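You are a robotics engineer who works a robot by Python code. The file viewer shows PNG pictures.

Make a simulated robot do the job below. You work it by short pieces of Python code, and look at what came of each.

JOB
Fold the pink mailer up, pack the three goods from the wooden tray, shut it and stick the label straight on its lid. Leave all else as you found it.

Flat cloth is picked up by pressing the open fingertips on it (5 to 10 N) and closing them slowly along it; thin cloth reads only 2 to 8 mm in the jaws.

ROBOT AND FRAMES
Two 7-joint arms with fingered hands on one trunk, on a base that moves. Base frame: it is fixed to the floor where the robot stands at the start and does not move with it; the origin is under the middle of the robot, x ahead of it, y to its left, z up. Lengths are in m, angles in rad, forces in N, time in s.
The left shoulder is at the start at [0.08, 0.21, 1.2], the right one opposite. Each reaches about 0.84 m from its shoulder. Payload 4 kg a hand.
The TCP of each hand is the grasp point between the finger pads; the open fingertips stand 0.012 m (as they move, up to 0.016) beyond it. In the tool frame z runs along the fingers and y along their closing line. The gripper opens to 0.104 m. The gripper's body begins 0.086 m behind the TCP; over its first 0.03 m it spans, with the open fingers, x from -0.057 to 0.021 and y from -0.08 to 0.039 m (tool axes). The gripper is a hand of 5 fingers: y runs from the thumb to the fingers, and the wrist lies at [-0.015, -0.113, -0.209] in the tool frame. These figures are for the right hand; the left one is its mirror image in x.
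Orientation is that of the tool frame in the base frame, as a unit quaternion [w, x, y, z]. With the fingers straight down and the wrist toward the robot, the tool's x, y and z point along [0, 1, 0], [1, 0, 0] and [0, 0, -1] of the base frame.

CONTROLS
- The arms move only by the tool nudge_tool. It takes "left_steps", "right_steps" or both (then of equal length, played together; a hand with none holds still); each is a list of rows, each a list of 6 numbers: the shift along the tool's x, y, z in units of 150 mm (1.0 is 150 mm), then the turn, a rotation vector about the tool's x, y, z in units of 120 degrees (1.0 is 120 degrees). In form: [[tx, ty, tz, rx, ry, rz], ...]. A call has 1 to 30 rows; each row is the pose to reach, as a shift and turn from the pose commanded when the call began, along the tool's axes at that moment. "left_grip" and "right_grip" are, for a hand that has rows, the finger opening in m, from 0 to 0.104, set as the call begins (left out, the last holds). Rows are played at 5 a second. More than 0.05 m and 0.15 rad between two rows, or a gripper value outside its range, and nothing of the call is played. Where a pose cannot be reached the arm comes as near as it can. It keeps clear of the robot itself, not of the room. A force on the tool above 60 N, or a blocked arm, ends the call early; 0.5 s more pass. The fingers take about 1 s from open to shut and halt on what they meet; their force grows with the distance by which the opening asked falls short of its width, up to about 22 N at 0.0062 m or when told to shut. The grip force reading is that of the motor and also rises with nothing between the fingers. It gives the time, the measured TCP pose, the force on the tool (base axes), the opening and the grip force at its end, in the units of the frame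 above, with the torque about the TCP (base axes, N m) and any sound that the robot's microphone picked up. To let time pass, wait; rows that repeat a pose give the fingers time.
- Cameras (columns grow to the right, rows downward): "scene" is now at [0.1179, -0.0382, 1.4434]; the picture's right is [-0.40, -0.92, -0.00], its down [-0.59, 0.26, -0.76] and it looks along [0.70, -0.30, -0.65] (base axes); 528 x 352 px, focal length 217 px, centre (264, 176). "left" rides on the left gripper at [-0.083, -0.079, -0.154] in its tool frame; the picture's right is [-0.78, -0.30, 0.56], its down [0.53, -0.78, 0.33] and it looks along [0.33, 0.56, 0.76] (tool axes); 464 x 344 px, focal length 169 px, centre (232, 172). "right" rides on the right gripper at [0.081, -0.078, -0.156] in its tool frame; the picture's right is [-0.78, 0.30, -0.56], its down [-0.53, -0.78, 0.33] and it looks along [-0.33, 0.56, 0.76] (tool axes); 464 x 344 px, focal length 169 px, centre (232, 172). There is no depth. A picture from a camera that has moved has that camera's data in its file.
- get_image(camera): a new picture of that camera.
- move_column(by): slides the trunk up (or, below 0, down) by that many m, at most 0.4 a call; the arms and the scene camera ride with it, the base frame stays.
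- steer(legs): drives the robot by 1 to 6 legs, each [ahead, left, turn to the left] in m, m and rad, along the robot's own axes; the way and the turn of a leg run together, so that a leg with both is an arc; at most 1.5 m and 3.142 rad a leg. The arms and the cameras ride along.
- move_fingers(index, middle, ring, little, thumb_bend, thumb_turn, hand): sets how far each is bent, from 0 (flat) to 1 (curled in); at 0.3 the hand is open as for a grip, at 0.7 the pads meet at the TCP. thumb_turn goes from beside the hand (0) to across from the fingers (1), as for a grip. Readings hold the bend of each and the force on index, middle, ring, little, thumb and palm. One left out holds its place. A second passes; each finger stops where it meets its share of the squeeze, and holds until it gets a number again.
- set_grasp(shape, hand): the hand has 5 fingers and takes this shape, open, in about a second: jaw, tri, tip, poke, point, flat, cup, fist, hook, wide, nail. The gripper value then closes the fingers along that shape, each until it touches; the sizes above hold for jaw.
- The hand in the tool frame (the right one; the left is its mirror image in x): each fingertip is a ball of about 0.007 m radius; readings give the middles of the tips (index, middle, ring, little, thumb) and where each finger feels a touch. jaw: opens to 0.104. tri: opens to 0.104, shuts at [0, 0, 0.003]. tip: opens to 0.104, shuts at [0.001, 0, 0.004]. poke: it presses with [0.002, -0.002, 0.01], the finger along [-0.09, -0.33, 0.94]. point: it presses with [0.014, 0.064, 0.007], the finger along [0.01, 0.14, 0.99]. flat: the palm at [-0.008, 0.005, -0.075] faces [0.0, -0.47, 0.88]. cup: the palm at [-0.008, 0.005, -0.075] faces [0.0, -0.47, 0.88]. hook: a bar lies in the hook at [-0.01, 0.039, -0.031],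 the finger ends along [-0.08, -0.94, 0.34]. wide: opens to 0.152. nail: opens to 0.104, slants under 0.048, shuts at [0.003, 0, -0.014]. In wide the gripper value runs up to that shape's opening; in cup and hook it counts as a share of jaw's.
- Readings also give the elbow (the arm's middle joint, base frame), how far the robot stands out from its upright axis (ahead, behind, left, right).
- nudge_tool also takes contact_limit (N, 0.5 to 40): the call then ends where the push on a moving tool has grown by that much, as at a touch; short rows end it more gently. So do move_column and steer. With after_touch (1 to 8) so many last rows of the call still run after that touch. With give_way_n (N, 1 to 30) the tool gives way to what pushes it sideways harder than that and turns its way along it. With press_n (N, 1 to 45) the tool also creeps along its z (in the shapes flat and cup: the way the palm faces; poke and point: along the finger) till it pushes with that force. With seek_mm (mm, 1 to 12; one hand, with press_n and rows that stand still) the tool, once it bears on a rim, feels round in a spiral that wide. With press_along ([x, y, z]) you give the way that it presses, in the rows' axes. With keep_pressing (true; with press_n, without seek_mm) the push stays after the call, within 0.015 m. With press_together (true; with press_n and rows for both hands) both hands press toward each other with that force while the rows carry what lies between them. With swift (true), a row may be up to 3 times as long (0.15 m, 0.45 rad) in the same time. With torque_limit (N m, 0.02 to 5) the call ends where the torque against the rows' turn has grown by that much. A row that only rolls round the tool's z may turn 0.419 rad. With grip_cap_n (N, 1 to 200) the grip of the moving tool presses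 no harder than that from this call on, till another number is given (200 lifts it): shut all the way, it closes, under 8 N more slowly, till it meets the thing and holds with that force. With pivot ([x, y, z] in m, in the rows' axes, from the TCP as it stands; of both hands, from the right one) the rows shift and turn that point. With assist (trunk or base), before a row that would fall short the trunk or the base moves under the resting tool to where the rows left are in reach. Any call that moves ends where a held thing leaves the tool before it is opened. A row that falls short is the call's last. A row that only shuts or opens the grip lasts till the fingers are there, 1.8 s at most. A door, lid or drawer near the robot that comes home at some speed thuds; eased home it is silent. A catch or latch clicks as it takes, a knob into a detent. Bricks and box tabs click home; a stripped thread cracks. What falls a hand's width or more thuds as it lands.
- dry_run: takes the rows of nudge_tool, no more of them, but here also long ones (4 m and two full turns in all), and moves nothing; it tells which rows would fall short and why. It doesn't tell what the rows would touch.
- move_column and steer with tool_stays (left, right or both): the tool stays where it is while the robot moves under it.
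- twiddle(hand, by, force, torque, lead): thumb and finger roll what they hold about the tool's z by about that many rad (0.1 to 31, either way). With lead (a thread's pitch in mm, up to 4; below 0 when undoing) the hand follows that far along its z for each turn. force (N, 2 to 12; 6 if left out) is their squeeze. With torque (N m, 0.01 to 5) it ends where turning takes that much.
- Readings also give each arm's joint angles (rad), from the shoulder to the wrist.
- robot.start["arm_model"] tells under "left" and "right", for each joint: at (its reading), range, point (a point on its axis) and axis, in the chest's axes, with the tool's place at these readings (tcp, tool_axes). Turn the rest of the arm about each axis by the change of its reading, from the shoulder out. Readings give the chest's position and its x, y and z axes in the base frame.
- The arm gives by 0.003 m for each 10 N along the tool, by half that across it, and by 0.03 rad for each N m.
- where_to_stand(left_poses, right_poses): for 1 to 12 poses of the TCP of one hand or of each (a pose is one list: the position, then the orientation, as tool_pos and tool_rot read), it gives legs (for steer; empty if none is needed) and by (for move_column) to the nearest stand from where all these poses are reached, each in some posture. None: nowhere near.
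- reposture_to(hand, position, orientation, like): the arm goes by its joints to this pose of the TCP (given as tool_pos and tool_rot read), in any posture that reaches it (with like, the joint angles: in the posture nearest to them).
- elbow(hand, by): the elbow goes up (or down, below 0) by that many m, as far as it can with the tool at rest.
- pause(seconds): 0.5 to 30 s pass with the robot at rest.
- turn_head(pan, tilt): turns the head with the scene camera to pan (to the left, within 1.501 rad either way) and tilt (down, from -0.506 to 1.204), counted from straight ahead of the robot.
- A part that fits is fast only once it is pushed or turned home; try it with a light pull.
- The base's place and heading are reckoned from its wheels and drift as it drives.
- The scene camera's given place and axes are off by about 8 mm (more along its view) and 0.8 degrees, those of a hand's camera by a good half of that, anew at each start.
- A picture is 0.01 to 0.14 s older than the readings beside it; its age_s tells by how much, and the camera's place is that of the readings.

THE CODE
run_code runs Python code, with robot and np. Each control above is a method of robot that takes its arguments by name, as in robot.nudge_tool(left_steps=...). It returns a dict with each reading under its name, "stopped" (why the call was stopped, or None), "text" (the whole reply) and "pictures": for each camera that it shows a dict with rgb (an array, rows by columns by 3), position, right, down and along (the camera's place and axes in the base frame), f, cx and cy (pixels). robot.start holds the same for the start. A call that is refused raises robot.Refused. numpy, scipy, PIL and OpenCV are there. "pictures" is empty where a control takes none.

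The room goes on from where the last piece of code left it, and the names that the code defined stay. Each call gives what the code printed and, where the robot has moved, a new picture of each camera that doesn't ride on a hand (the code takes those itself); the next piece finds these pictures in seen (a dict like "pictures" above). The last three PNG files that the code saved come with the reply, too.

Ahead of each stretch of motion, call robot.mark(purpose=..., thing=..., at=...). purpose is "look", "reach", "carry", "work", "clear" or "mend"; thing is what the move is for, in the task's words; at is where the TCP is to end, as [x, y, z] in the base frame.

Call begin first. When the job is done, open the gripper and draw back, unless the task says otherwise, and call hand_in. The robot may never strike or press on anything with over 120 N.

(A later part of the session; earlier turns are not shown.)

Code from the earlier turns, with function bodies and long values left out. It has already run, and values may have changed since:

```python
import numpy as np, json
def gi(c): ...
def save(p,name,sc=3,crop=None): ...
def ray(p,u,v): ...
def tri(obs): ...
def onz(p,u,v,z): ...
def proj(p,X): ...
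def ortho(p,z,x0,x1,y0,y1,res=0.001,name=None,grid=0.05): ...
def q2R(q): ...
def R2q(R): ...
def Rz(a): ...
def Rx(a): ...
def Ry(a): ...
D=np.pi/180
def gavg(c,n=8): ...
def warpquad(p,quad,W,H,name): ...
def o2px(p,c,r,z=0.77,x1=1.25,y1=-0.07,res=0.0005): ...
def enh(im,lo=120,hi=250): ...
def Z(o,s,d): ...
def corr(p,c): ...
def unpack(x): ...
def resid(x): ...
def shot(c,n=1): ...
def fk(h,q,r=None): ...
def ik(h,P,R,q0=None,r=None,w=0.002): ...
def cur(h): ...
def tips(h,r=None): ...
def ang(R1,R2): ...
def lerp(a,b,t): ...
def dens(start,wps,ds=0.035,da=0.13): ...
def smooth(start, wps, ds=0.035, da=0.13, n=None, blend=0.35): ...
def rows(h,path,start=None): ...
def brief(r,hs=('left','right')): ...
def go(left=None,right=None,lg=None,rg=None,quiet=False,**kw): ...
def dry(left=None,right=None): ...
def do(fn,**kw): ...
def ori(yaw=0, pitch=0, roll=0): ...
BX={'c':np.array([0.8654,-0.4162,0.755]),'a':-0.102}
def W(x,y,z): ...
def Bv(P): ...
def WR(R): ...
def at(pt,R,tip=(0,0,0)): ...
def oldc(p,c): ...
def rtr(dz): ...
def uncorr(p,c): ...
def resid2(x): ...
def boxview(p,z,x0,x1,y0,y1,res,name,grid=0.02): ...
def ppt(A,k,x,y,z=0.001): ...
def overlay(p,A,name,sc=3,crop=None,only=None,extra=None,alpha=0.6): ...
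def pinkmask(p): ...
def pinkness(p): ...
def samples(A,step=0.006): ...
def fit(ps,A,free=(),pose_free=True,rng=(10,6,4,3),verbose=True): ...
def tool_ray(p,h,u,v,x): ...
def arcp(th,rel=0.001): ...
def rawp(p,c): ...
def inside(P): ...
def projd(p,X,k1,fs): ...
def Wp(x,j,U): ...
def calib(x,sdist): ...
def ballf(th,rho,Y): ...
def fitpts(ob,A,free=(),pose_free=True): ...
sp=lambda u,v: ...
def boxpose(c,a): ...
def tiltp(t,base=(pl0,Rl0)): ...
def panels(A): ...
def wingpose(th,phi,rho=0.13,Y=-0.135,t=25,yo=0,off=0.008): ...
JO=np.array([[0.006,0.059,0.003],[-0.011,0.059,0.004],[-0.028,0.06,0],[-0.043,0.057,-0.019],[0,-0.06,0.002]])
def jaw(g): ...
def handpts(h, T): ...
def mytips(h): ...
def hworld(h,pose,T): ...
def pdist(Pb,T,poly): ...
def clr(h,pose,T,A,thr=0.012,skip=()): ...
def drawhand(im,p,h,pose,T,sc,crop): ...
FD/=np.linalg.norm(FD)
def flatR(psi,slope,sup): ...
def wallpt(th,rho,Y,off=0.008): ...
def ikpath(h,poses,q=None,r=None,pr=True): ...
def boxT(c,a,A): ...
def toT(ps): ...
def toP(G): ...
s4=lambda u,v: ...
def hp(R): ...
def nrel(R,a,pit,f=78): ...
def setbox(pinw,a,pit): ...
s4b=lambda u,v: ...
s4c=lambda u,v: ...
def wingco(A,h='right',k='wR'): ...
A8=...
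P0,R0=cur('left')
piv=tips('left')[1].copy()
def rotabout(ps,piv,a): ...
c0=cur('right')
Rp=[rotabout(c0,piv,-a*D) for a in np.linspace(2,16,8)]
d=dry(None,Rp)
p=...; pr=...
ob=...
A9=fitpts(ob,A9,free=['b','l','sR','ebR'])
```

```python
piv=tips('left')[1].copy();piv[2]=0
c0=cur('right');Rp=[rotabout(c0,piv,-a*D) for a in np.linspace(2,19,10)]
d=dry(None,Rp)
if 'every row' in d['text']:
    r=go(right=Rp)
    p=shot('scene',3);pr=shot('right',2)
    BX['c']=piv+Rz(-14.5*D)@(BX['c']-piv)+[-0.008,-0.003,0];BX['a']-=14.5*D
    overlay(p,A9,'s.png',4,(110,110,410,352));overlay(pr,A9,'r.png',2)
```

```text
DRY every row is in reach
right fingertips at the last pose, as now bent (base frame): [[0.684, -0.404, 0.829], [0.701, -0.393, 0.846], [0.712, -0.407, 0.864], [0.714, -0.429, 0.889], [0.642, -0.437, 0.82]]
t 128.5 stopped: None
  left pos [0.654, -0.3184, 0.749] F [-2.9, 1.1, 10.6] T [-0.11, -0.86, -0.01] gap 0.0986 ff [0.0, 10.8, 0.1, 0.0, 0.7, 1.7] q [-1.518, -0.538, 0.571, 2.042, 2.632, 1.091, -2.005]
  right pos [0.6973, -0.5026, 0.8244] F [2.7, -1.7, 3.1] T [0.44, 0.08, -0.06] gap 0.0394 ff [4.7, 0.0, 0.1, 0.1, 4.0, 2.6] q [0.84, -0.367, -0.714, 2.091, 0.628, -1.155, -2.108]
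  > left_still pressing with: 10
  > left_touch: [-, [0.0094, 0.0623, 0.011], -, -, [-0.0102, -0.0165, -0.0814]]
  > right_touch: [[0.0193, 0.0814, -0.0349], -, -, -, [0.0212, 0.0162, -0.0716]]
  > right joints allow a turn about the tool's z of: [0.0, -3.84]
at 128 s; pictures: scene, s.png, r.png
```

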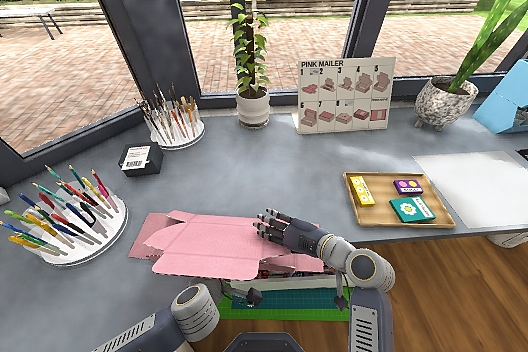

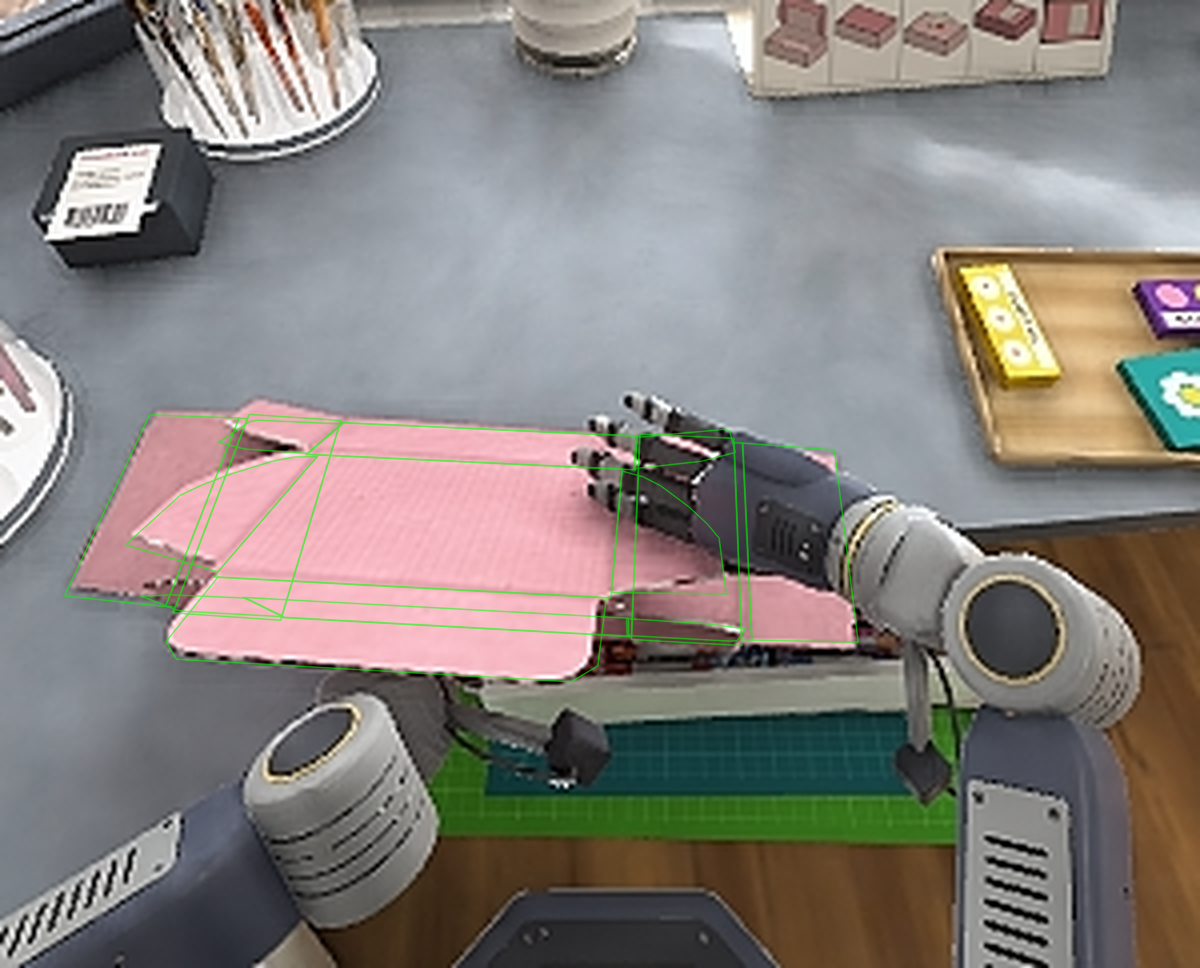

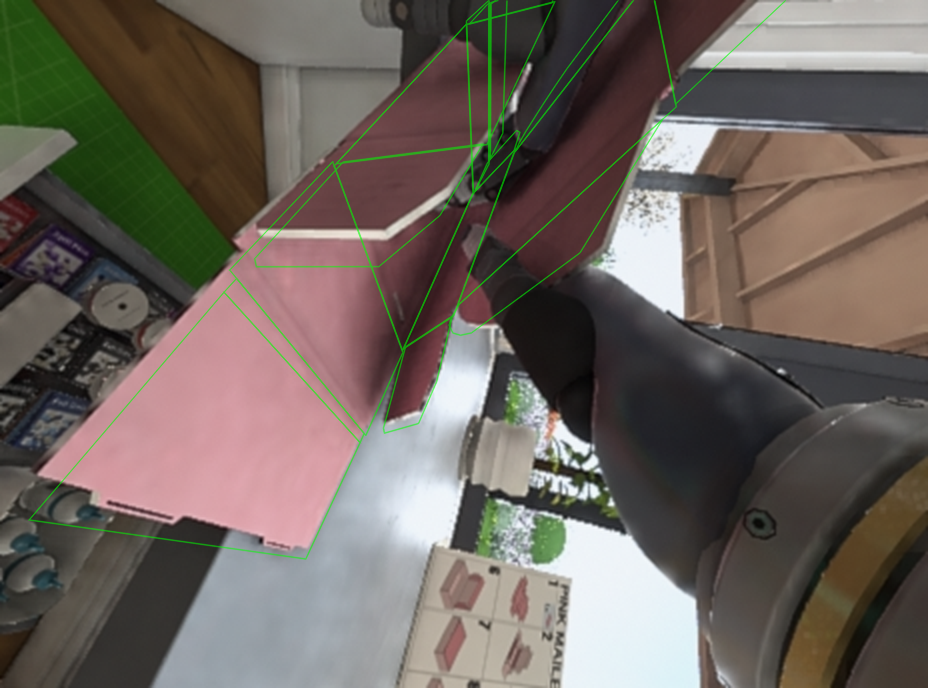

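```python
ob=[(p,'l',(.311,.11),s4b(218,566)),(p,'l',(.155,.1125),s4b(306,450)),(p,'l',(.311,-.11),s4b(603,598)),(p,'iL',(-.0745,.281),s4b(74,591)),(p,'iL',(.0745,.281),s4b(157,414)),(p,'iR',(-.0745,-.281),s4b(854,646)),(p,'iR',(.0745,-.281),s4b(834,455)),(pr,'iR',(-.0745,-.281),np.array([38,471])/2),(pr,'iR',(.0745,-.281),np.array([307,548])/2),(pr,'ebR',(.0825,-.194),np.array([386,424])/2),(pr,'ebR',(.138,-.1965),np.array([421,414])/2)]
A9=fitpts(ob,A9,free=['b','l','sR','sL','ebR'])
P0,R0=cur('left')
robot.mark(purpose='work',thing='mailer back wall held overbent',at=list(P0))
r=go(left=[(P0+[0,0,-0.001],R0)]*18,press_n=18,press_along=list(R0.T@np.array([0,0,-1.])),keep_pressing=True)
TR=mytips('right');IT=TR[0].copy()
c0=cur('right');f=Rz(-BX['a'])@c0[1]@FD;print('psi',np.degrees(np.arctan2(f[1],f[0])),'slope',-np.degrees(np.arcsin(f[2])),wingco(A9,k='l'))
st=[(122,0.117,-0.102,73,14,-38),(105,0.117,-0.104,75,12,-24),(88,0.117,-0.108,76,10,-12)]
PS=[at(wallpt(th,rho,Y,0.009),flatR(psi,sl,su),IT) for th,rho,Y,psi,sl,su in st]
Rp=smooth(cur('right'),PS,ds=0.02,da=0.12,blend=0.15);print(len(Rp))
d=dry(None,Rp)
if 'every row' in d['text']:
    robot.mark(purpose='clear',thing='mailer lid, let back up',at=list(PS[-1][0]))
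    r=go(right=Rp)
    p=shot('scene',3);pr=shot('right',2)
    A10=fit([p],dict(A9,b=87,l=2,wR=10,ebR=0,f=80),free=['b','l','wR'],rng=(8,6,4,3,3))
    overlay(p,A10,'s.png',4,(110,90,410,330));overlay(pr,A10,'r.png',2);print(wingco(A10,k='l'))
```

```text
fitpts [ 0.7133 -0.3033  0.7515] -9.01 {'b': 139.3, 'l': 4.6, 'sR': -0.4, 'sL': -4.5, 'ebR': -9.1} [-3.3  0.1  1.7 -0.2 -3.6 -0.  -0.4 -0.2  0.4  0.3 -2.1  1.  -1.3  0.3
  0.2  1.7 -1.2  0.3 -0.1 -0.   0.3 -0.4]
t 132.2 stopped: None
  left pos [0.6552, -0.3196, 0.7471] F [-3.0, 2.4, 17.4] T [0.01, -1.29, 0.06] gap 0.1009 ff [0.0, 18.6, 0.1, 0.0, 0.8, 2.1] q [-1.513, -0.539, 0.553, 2.032, 2.595, 1.08, -1.979]
  right pos [0.6968, -0.5026, 0.8242] F [2.3, -1.6, 2.5] T [0.32, 0.04, -0.04] gap 0.0393 ff [3.8, 0.0, 0.0, 0.1, 3.6, 2.3] q [0.838, -0.367, -0.716, 2.091, 0.627, -1.152, -2.108]
  > left_mean force: [-3.43, 1.23, 17.38]
  > left_still pressing with: 18
  > left_touch: [-, [0.0098, 0.0637, 0.011], -, -, [-0.0105, -0.0171, -0.0795]]
  > right_mean force: [3.35, -1.63, 1.36]
  > right_touch: [[0.0199, 0.0953, -0.0232], -, -, -, [0.0219, 0.0172, -0.0716]]
  > left joints allow a turn about the tool's z of: [0.349, -5.411]
psi 68.00490997581123 slope 15.5928137682433 [[ 0.1995 -0.1045 -0.0028]
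 [ 0.1976 -0.0917 -0.0249]
 [ 0.1975 -0.1036 -0.0485]
 [ 0.2078 -0.1241 -0.0722]
 [ 0.2235 -0.1439  0.0255]]
7
DRY every row is in reach
right fingertips at the last pose, as now bent (base frame): [[0.787, -0.423, 0.866], [0.811, -0.418, 0.874], [0.828, -0.437, 0.877], [0.84, -0.466, 0.887], [0.743, -0.454, 0.871]]
t 134.8 stopped: None
  left pos [0.6562, -0.32, 0.7478] F [-1.8, 0.7, 18.1] T [-0.02, -1.17, 0.04] gap 0.0958 ff [0.0, 17.8, 0.1, 0.0, 0.6, 0.5] q [-1.513, -0.541, 0.559, 2.033, 2.602, 1.079, -1.984]
  right pos [0.7779, -0.5104, 0.8206] F [-0.1, -0.7, 1.6] T [0.03, 0.01, 0.01] gap 0.0392 ff [0.3, 0.1, 0.1, 0.0, 0.8, 0.7] q [0.677, 0.483, -0.796, 1.536, 1.145, -1.292, -1.222]
  > left_still pressing with: 18
  > left_touch: [-, [0.0097, 0.0628, 0.0107], -, -, [-0.0098, -0.0173, -0.0815]]
  > right_touch: [[0.0185, 0.0275, -0.0796], -, -, -, [0.024, 0.03, -0.0623]]
  > right joints allow a turn about the tool's z of: [2.793, -2.618]
fit [ 0.7078 -0.3094  0.7515] -8.38 {'b': 90.6, 'l': 3.5, 'wR': 4.6} n [297] med 0.54
[[ 0.1847 -0.1066 -0.019 ]
 [ 0.199  -0.0936 -0.0404]
 [ 0.2002 -0.1097 -0.0614]
 [ 0.2091 -0.1363 -0.0788]
 [ 0.2008 -0.1389  0.0209]]
at 135 s; pictures: scene, s.png, r.png
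```

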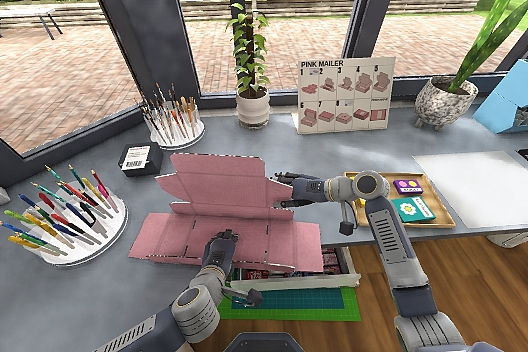

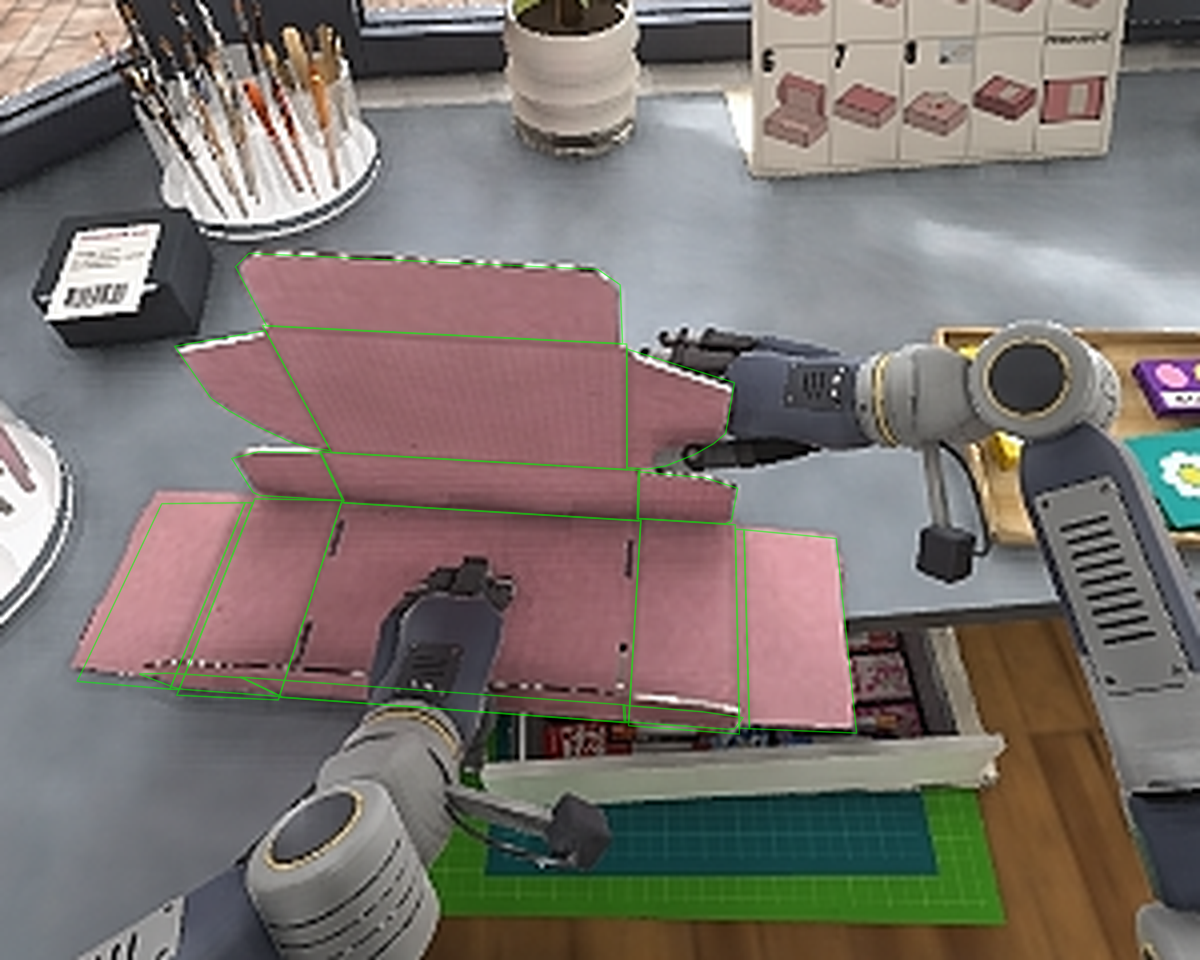

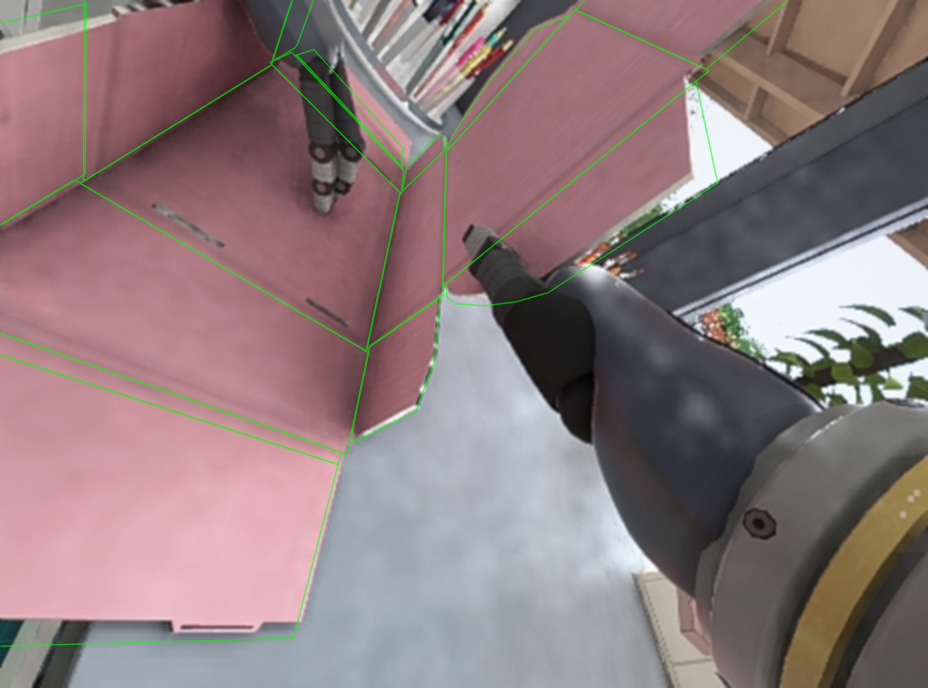

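```python
c0=cur('right');t0=Bv(tips('right'))[1]
tg=at(t0+[0.004,-0.072,-0.004],ori(84,28),TR[1])
Rp=smooth(c0,[(c0[0]+Rz(BX['a'])@np.array([0.001,-0.035,-0.001]),lerp(c0,tg,0.25)[1]),tg],ds=0.02,n=5)
for ps in Rp: print(clr('right',ps,TR,A10,0.01))
print('jaw',clr('right',tg,JO,A10,0.02),tg[0])
robot.mark(purpose='reach',thing='right back ear of the mailer',at=list(tg[0]))
r=go(right=Rp)
r=do('set_grasp',shape='jaw',hand='right')
p=shot('scene',4);pr=shot('right',3);pl=shot('left',3)
A10=fit([p,pr],dict(A10,f=86,sR=2,sL=2),free=['b','l','wR','sR','sL','f','ebR'],rng=(6,4,3,3))
overlay(p,A10,'s.png',4,(110,90,410,330));overlay(pr,A10,'r.png',2);overlay(pl,A10,'l.png',2)
```

```text
{'wR': ('i3', 2)}
{'wR': ('t8', 6)}
{}
{}
{}
jaw {'ebR': ('i8', 19), 'desk': ('t8', 13)} [ 0.7732 -0.5713  0.8008]
t 136.3 stopped: stopped in row 3 (right hand): the held thing left the tool; the commanded pose is now the measured one
  left pos [0.6565, -0.3195, 0.748] F [0.0, 0.8, 18.1] T [0.04, -1.18, 0.06] gap 0.1013 ff [0.1, 18.2, 0.0, 0.0, 0.7, 0.4] q [-1.511, -0.539, 0.557, 2.033, 2.601, 1.079, -1.984]
  right pos [0.7762, -0.5245, 0.8182] F [-0.4, 0.4, -0.4] T [-0.03, -0.01, 0.01] gap 0.0407 ff [0.3, 0.0, 0.1, 0.1, 0.0, 0.1] q [0.724, 0.501, -0.808, 1.504, 1.206, -1.321, -1.258]
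  > left_still pressing with: 18
  > left_touch: [-, [0.0096, 0.062, 0.0124], -, -, [-0.01, -0.0168, -0.0797]]
  > right_touch: [[0.0185, 0.0463, -0.0656], -, -, -, -]
  > right joints allow a turn about the tool's z of: [2.793, -2.443]
  > stopped in row 3 (right hand): the held thing left the tool; the commanded pose is now the measured one
t 137.2 stopped: None
  left pos [0.6567, -0.3199, 0.748] F [-1.0, -0.2, 17.5] T [-0.02, -1.14, -0.03] gap 0.0958 ff [0.0, 17.8, 0.0, 0.0, 0.5, 0.4] q [-1.513, -0.539, 0.56, 2.033, 2.604, 1.079, -1.986]
  right pos [0.7762, -0.5247, 0.8179] F [-0.7, -0.1, -0.4] T [-0.03, 0.01, -0.01] gap 0.1001 ff [0.2, 0.0, 0.1, 0.1, 0.0, 0.1] q [0.724, 0.501, -0.808, 1.504, 1.206, -1.321, -1.26]
  > left_still pressing with: 18
  > left_touch: [-, [0.0097, 0.0613, 0.0106], -, -, [-0.0109, -0.0173, -0.0811]]
fit [ 0.7079 -0.3088  0.7515] -8.67 {'b': 78.3, 'l': 4.5, 'wR': 18.5, 'sR': 3.5, 'sL': 2.8, 'f': 85.4, 'ebR': -0.1} n [331, 213] med 0.51
at 140 s; pictures: scene, s.png, r.png, l.png
```

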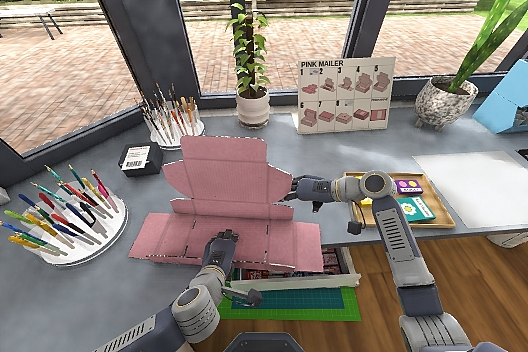

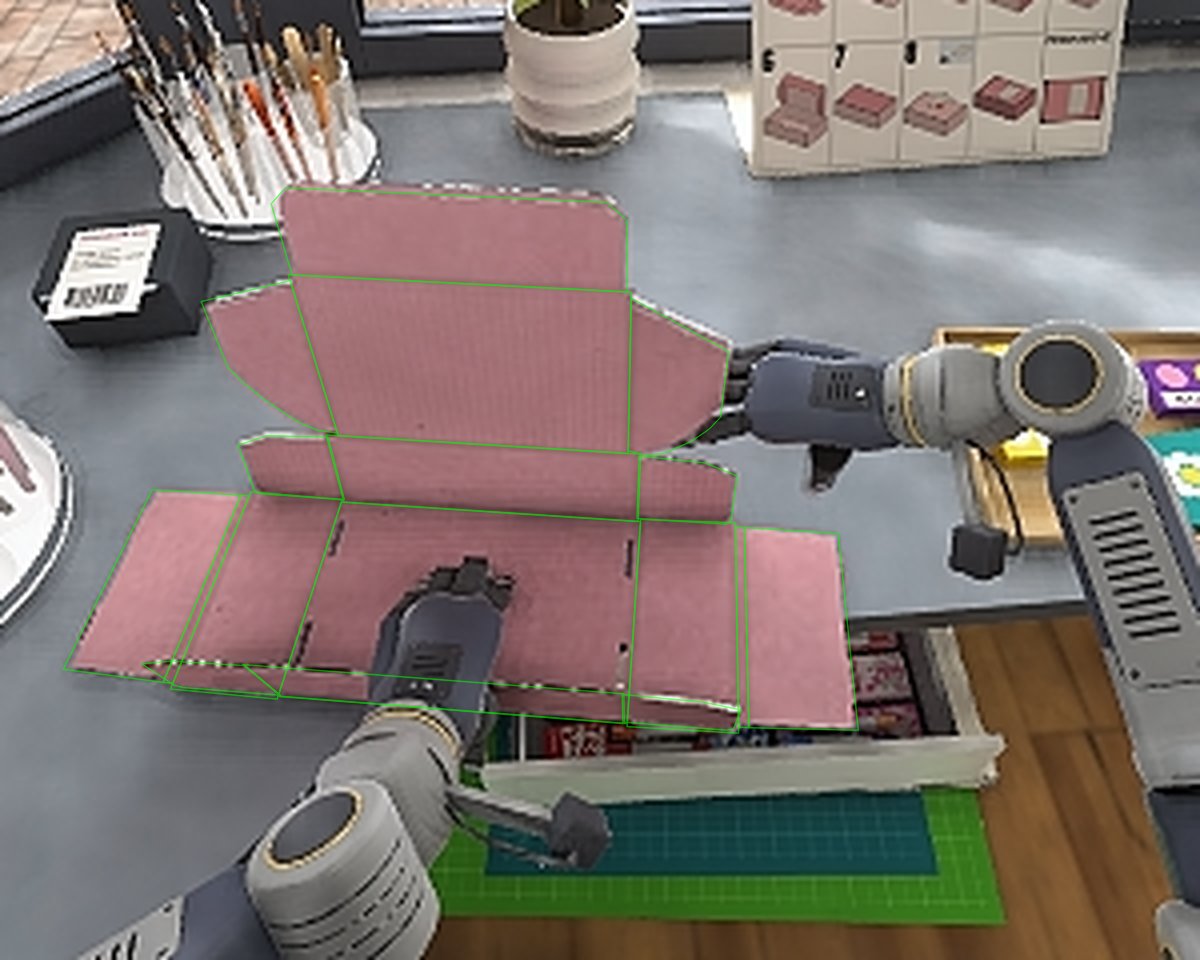

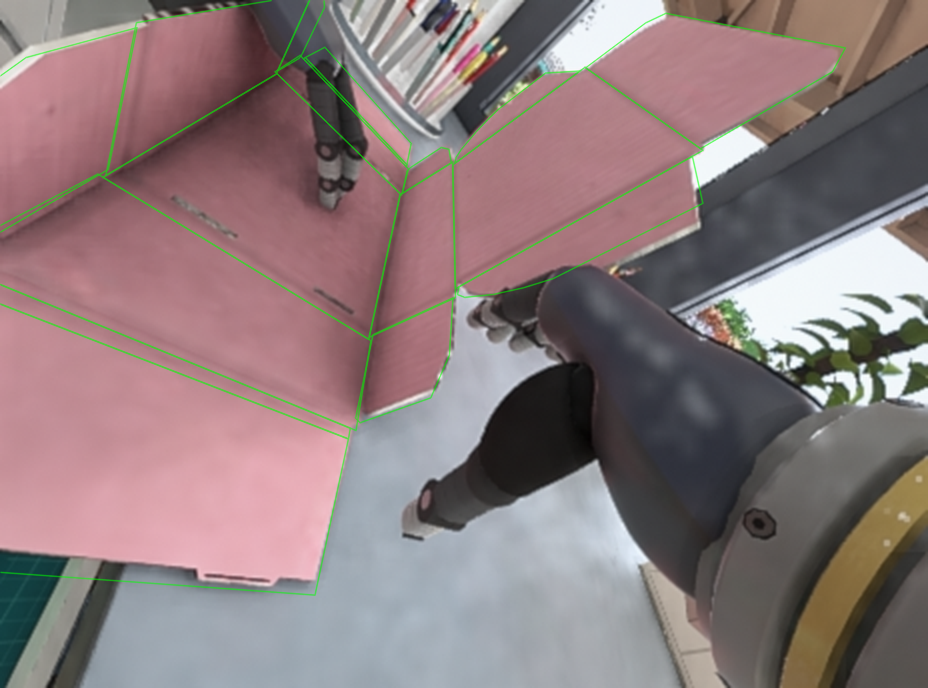

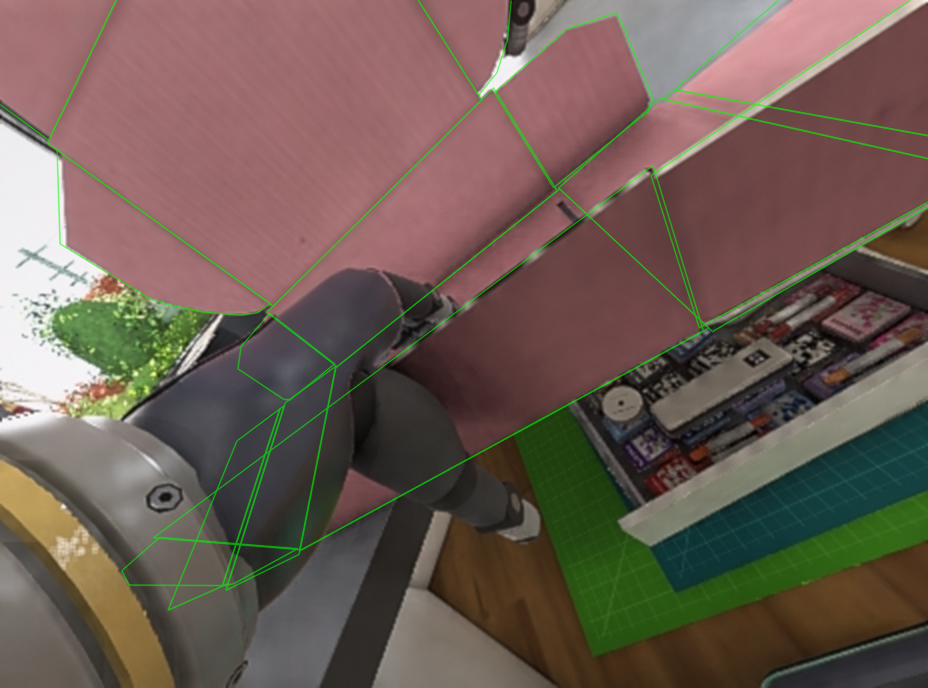

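```python
def touchpose(h,R,T,A,k,xy,ref,side=-1,pen=0.0):
    # place hand so that tool point ref lies over panel point xy, and the hand just touches the panel's outer (side=-1) face
    Tt,poly=panels(A)[k];n=Tt[:3,2]*side;p0=(Tt@np.array([xy[0],xy[1],0.001,1]))[:3]
    for s in np.arange(0.09,-0.02,-0.0005):
        ps=at(p0+n*s,R,ref);C,Rr,N=hworld(h,ps,T);dd=pdist(Bv(C),Tt,poly)-Rr
        if dd.min()<=-pen: return ps,N[int(np.argmin(dd))]
    return ps,None
JC=jaw(0.004);A10.update(ebR=0)
def showpath(h,PS,T,As,q=None,thr=0.012):
    for ps,Ax in zip(PS,As):
        q,e,J=ik(h,*ps,q);print(np.round(Bv(ps[0]),3),np.round(q,2),round(e,4),clr(h,ps,T,Ax,thr))
PSb=[];Asb=[]
for ph,psi,pit,rr in[(0,88,42,0.056),(30,86,40,0.056),(60,82,37,0.055),(90,76,34,0.052),(115,70,32,0.052),(136,66,30,0.052)]:
    Ax=dict(A10,ebR=ph);ps,nm=touchpose('right',ori(psi,pit),JC,Ax,'ebR',(0.079+0.028,-0.121-rr),JC[1]);PSb.append(ps);Asb.append(Ax);print(ph,nm)
showpath('right',PSb,JC,Asb)
PSf=[];Asf=[]
for ph,psi,pit,rr in[(0,66,40,0.042),(30,72,38,0.046),(60,82,36,0.05),(90,92,34,0.05),(115,99,32,0.052),(136,104,30,0.054)]:
    Ax=dict(A10,ebR=72,efR=ph);ps,nm=touchpose('right',ori(psi,pit),JC,Ax,'efR',(-0.079-0.03,-0.121-rr),JC[1]);PSf.append(ps);Asf.append(Ax);print(ph,nm)
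showpath('right',PSf,JC,Asf)
def handgap(pl_,Tl,pr_,Tr):
    C1,R1,N1=hworld('left',pl_,Tl);C2,R2,N2=hworld('right',pr_,Tr);dd=np.linalg.norm(C1[:,None]-C2[None],axis=2)-R1[:,None]-R2[None];i,j=np.unravel_index(np.argmin(dd),dd.shape);return N1[i],N2[j],round(dd[i,j]*1000)
print([handgap(cur('left'),mytips('left'),ps,JC) for ps in PSb+PSf])
print([clr('left',cur('left'),mytips('left'),Ax,0.03) for Ax in(Asb[-1],Asf[-1])])
```

```text
0 i4
30 i5
60 i5
90 m5
115 m6
136 r6
[ 0.109 -0.186  0.018] [ 0.48  0.62 -0.57  0.79  1.72 -1.5  -1.79] 0.0001 {'ebR': ('i4', 0), 'desk': ('t8', 3)}
[ 0.072 -0.194  0.026] [ 0.62  0.46 -0.59  1.08  1.6  -1.51 -1.66] 0.0 {'ebR': ('i5', 0), 'sR': ('t8', 3), 'pR': ('t8', 3), 'iR': ('t7', 3), 'desk': ('t8', 11)}
[ 0.038 -0.178  0.033] [ 0.69  0.27 -0.59  1.36  1.44 -1.47 -1.52] 0.0 {'ebR': ('i5', 0)}
[ 0.021 -0.146  0.037] [ 0.67  0.13 -0.62  1.56  1.28 -1.35 -1.39] 0.0 {'ebR': ('m5', 0)}
[ 0.018 -0.119  0.038] [ 0.63  0.04 -0.66  1.66  1.15 -1.2  -1.28] 0.0 {'ebR': ('m6', 0)}
[ 0.023 -0.1    0.037] [ 0.58  0.04 -0.7   1.69  1.04 -1.08 -1.15] 0.0 {'ebR': ('r6', 0)}
0 l6
30 l7
60 r6
90 m5
115 i6
136 i6
[-0.132 -0.167  0.025] [ 0.71 -0.58 -0.16  1.92  1.25 -1.58 -1.8 ] 0.0 {'efR': ('l6', 0)}
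[-0.094 -0.18   0.029] [ 0.68 -0.35 -0.22  1.84  1.23 -1.63 -1.65] 0.0 {'efR': ('l7', 0)}
[-0.061 -0.172  0.032] [ 0.6  -0.09 -0.32  1.7   1.25 -1.65 -1.55] 0.0 {'efR': ('r6', 0), 'sR': ('t8', 11)}
[-0.042 -0.15   0.033] [ 0.5   0.1  -0.4   1.56  1.28 -1.66 -1.51] 0.0 {'efR': ('m5', 0), 'ebR': ('l8', 8)}
[-0.036 -0.127  0.034] [ 0.41  0.21 -0.45  1.47  1.3  -1.65 -1.5 ] 0.0 {'efR': ('i6', 0)}
[-0.036 -0.11   0.034] [ 0.35  0.29 -0.49  1.43  1.31 -1.64 -1.48] 0.0 {'efR': ('i6', 0)}
[('i7', 'i7', 165), ('i7', 'i7', 155), ('i5', 'i6', 129), ('i4', 'i6', 93), ('i5', 'i7', 66), ('i5', 'i7', 50), ('cam', 'i3', 58), ('cam', 'i3', 82), ('cam', 'i3', 99), ('i1', 'm5', 85), ('i2', 'm5', 61), ('i2', 'm5', 42)]
[{'base': ('m8', 0), 'f': ('palm', -6), 'desk': ('m8', 3)}, {'base': ('m8', 0), 'f': ('palm', -6), 'efR': ('i2', 29), 'desk': ('m8', 3)}]
at 140 s; pictures: none, as the robot has not moved
```

```python
PSb=[];Asb=[]
for ph,psi,pit,ro,rr,hh,bw in[(0,86,42,10,0.046,0.042,78),(30,85,42,8,0.05,0.036,86),(60,82,43,4,0.052,0.032,86),(90,76,44,0,0.052,0.03,78),(115,70,44,0,0.052,0.028,73),(138,66,43,0,0.052,0.026,70)]:
    Ax=dict(A10,ebR=ph,b=bw);ps,nm=touchpose('right',ori(psi,pit,ro),JC,Ax,'ebR',(0.079+hh,-0.121-rr),JC[1],pen=0.001 if ph else -0.006);PSb.append(ps);Asb.append(Ax);print(ph,nm)
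showpath('right',PSb,JC,Asb)
c0=cur('right')
app=smooth(c0,[(c0[0]*0.45+PSb[0][0]*0.55+Rz(BX['a'])@np.array([0.008,-0.008,0.012]),lerp(c0,PSb[0],0.5)[1]),PSb[0]],n=6)
for i,ps in enumerate(app): print(clr('right',ps,jaw(max(0.004,0.104*(1-i/5))),A10,0.01))
Rp=app+smooth(PSb[0],PSb[1:],ds=0.016,da=0.12,blend=0.15);Rp+=[Rp[-1]]*4;print(len(Rp))
d=dry(None,Rp)
```

```text
0 i5
30 i6
60 i6
90 i7
115 m7
138 r8
[ 0.111 -0.177  0.033] [ 0.39  0.73 -0.54  0.65  1.74 -1.59 -1.7 ] 0.0001 {'ebR': ('i5', 6)}
[ 0.065 -0.185  0.035] [ 0.54  0.51 -0.55  0.99  1.64 -1.59 -1.59] 0.0 {'ebR': ('i6', -1)}
[ 0.034 -0.172  0.033] [ 0.62  0.3  -0.53  1.25  1.55 -1.53 -1.58] 0.0 {'ebR': ('i6', -1), 'sR': ('t7', 10), 'pR': ('t6', 11), 'iR': ('t6', 11)}
[ 0.021 -0.14   0.038] [ 0.63  0.1  -0.53  1.45  1.47 -1.36 -1.57] 0.0 {'ebR': ('i7', -1)}
[ 0.025 -0.112  0.039] [ 0.59  0.02 -0.56  1.53  1.42 -1.18 -1.53] 0.0 {'ebR': ('m7', -1)}
[ 0.034 -0.093  0.037] [ 0.55  0.01 -0.6   1.54  1.39 -1.03 -1.49] 0.0 {'ebR': ('r8', -1)}
{'ebR': ('i8', 8), 'wR': ('i4', 4)}
{'ebR': ('i8', 9)}
{'ebR': ('i8', 8)}
{'ebR': ('i8', 8)}
{'ebR': ('i7', 6)}
{'ebR': ('i5', 6)}
21
DRY every row is in reach
right fingertips at the last pose, as now bent (base frame): [[0.746, -0.364, 0.827], [0.761, -0.372, 0.826], [0.774, -0.383, 0.83], [0.779, -0.404, 0.841], [0.704, -0.441, 0.747]]
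at 140 s; pictures: scene
```

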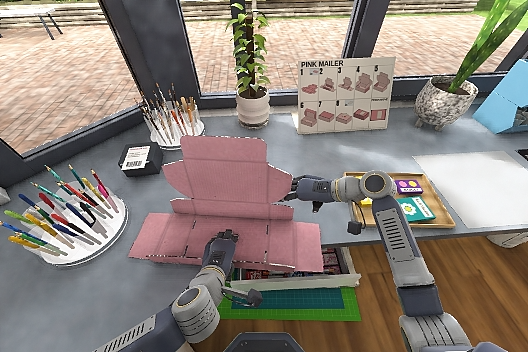

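```python
app=smooth(c0,[(c0[0]*0.6+PSb[0][0]*0.4+Rz(BX['a'])@np.array([0.008,-0.008,0.008]),lerp(c0,PSb[0],0.45)[1]),PSb[0]],n=7)
Rp=app+smooth(PSb[0],PSb[1:],ds=0.016,da=0.12,blend=0.15);Rp+=[Rp[-1]]*3
robot.mark(purpose='work',thing='right back ear, folded in',at=list(PSb[-1][0]))
r=go(right=Rp,rg=0.004)
p=shot('scene',3);pr=shot('right',2);pl=shot('left',2)
Ax=fit([p,pl],dict(A10,ebR=135,b=72),free=['b','l'],rng=(8,5,3,3))
overlay(p,Ax,'s.png',4,(110,90,410,330));overlay(pr,Ax,'r.png',2);overlay(pl,Ax,'l.png',2)
```

```text
t 144.6 stopped: None
  left pos [0.6559, -0.3195, 0.7483] F [-1.9, 1.7, 16.8] T [0.0, -1.12, 0.11] gap 0.0948 ff [0.0, 17.2, 0.1, 0.1, 0.2, 0.3] q [-1.51, -0.539, 0.559, 2.035, 2.604, 1.086, -1.986]
  right pos [0.7302, -0.4098, 0.793] F [3.3, -6.5, 4.5] T [0.43, -0.24, 0.29] gap 0.0344 ff [0.0, 6.9, 0.0, 0.1, 6.0, 0.0] q [0.642, 0.009, -0.691, 1.543, 1.405, -1.03, -1.501]
  > left_mean force: [-2.03, 2.39, 17.46]
  > left_still pressing with: 18
  > left_touch: [-, [0.0099, 0.0607, 0.0122], -, -, -]
  > right_mean force: [1.63, -8.45, 3.27]
  > right_touch: [-, [-0.0075, 0.0101, 0.0104], -, -, [0.017, -0.0228, -0.0691]]
  > right joints allow a turn about the tool's z of: [0.873, -4.887]
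fit [ 0.7058 -0.3076  0.7515] -9.41 {'b': 64.1, 'l': 4.5} n [177, 70] med 0.53
at 145 s; pictures: scene, s.png, r.png, l.png
```

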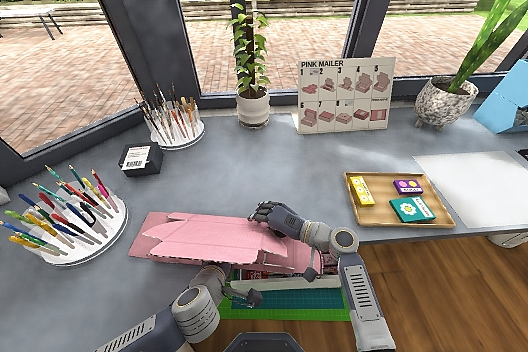

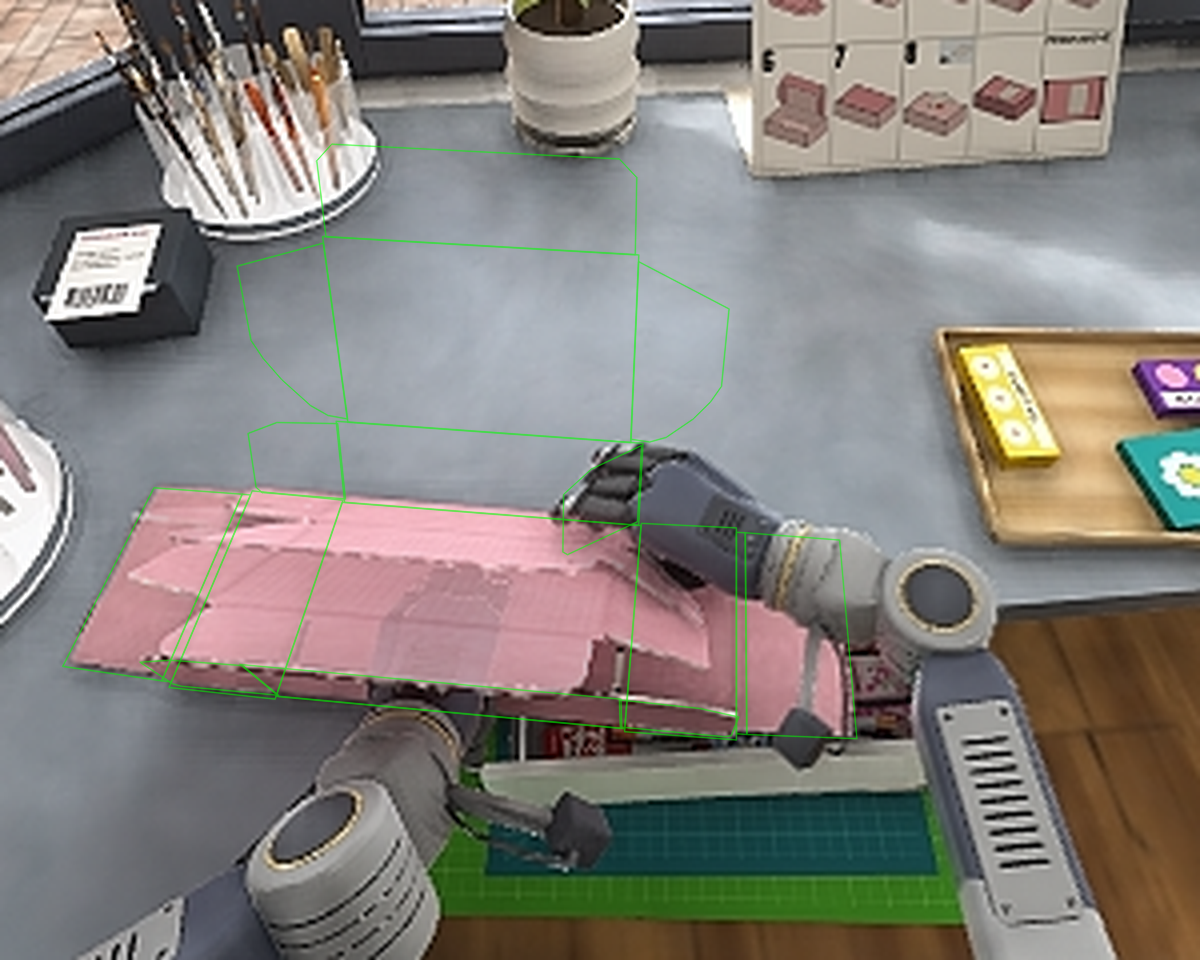

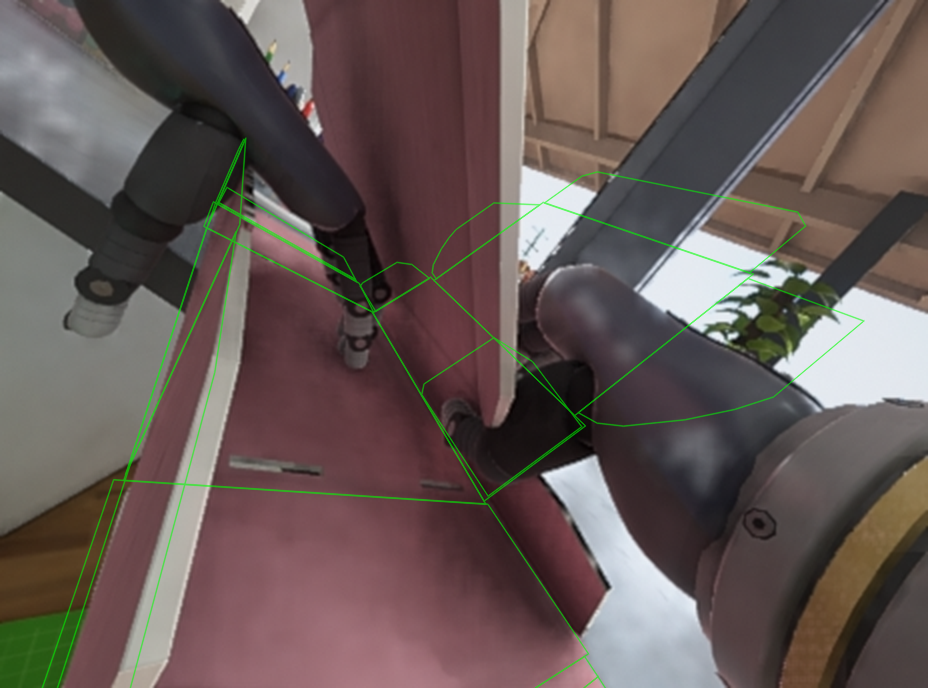

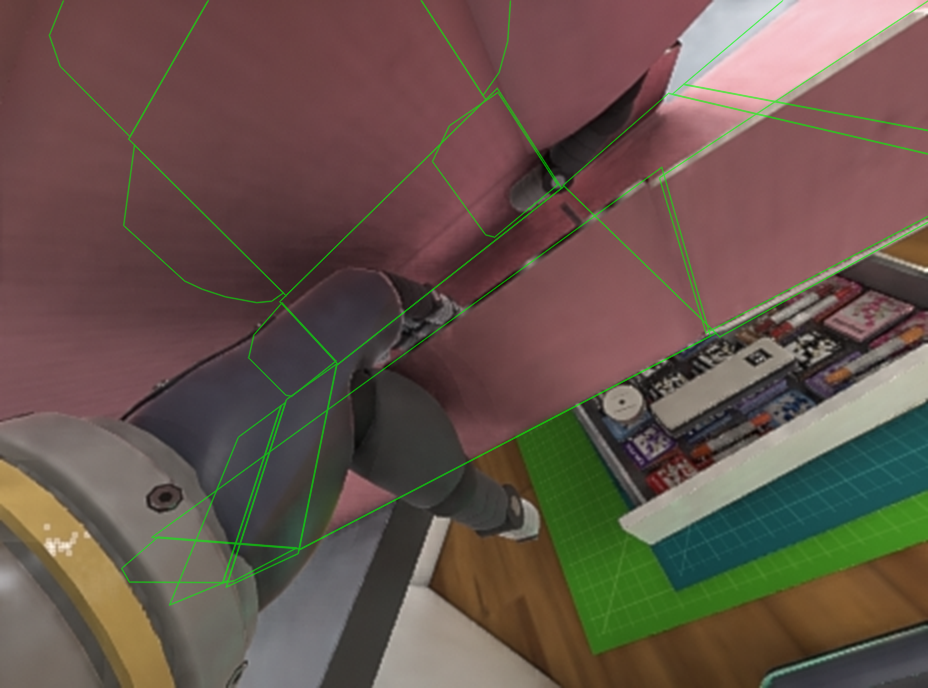

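```python
p=shot('scene',3);pr=shot('right',2);pl=shot('left',2)
r=gi('scene')
save(p,'s.png',5,(140,150,380,330));save(pr,'r.png',2);save(pl,'l.png',2)
rr_=robot.get_image(camera='right');print(rr_['text'][:2500])
```

```text
taken
at 145 s; pictures: s.png, r.png, l.png
```

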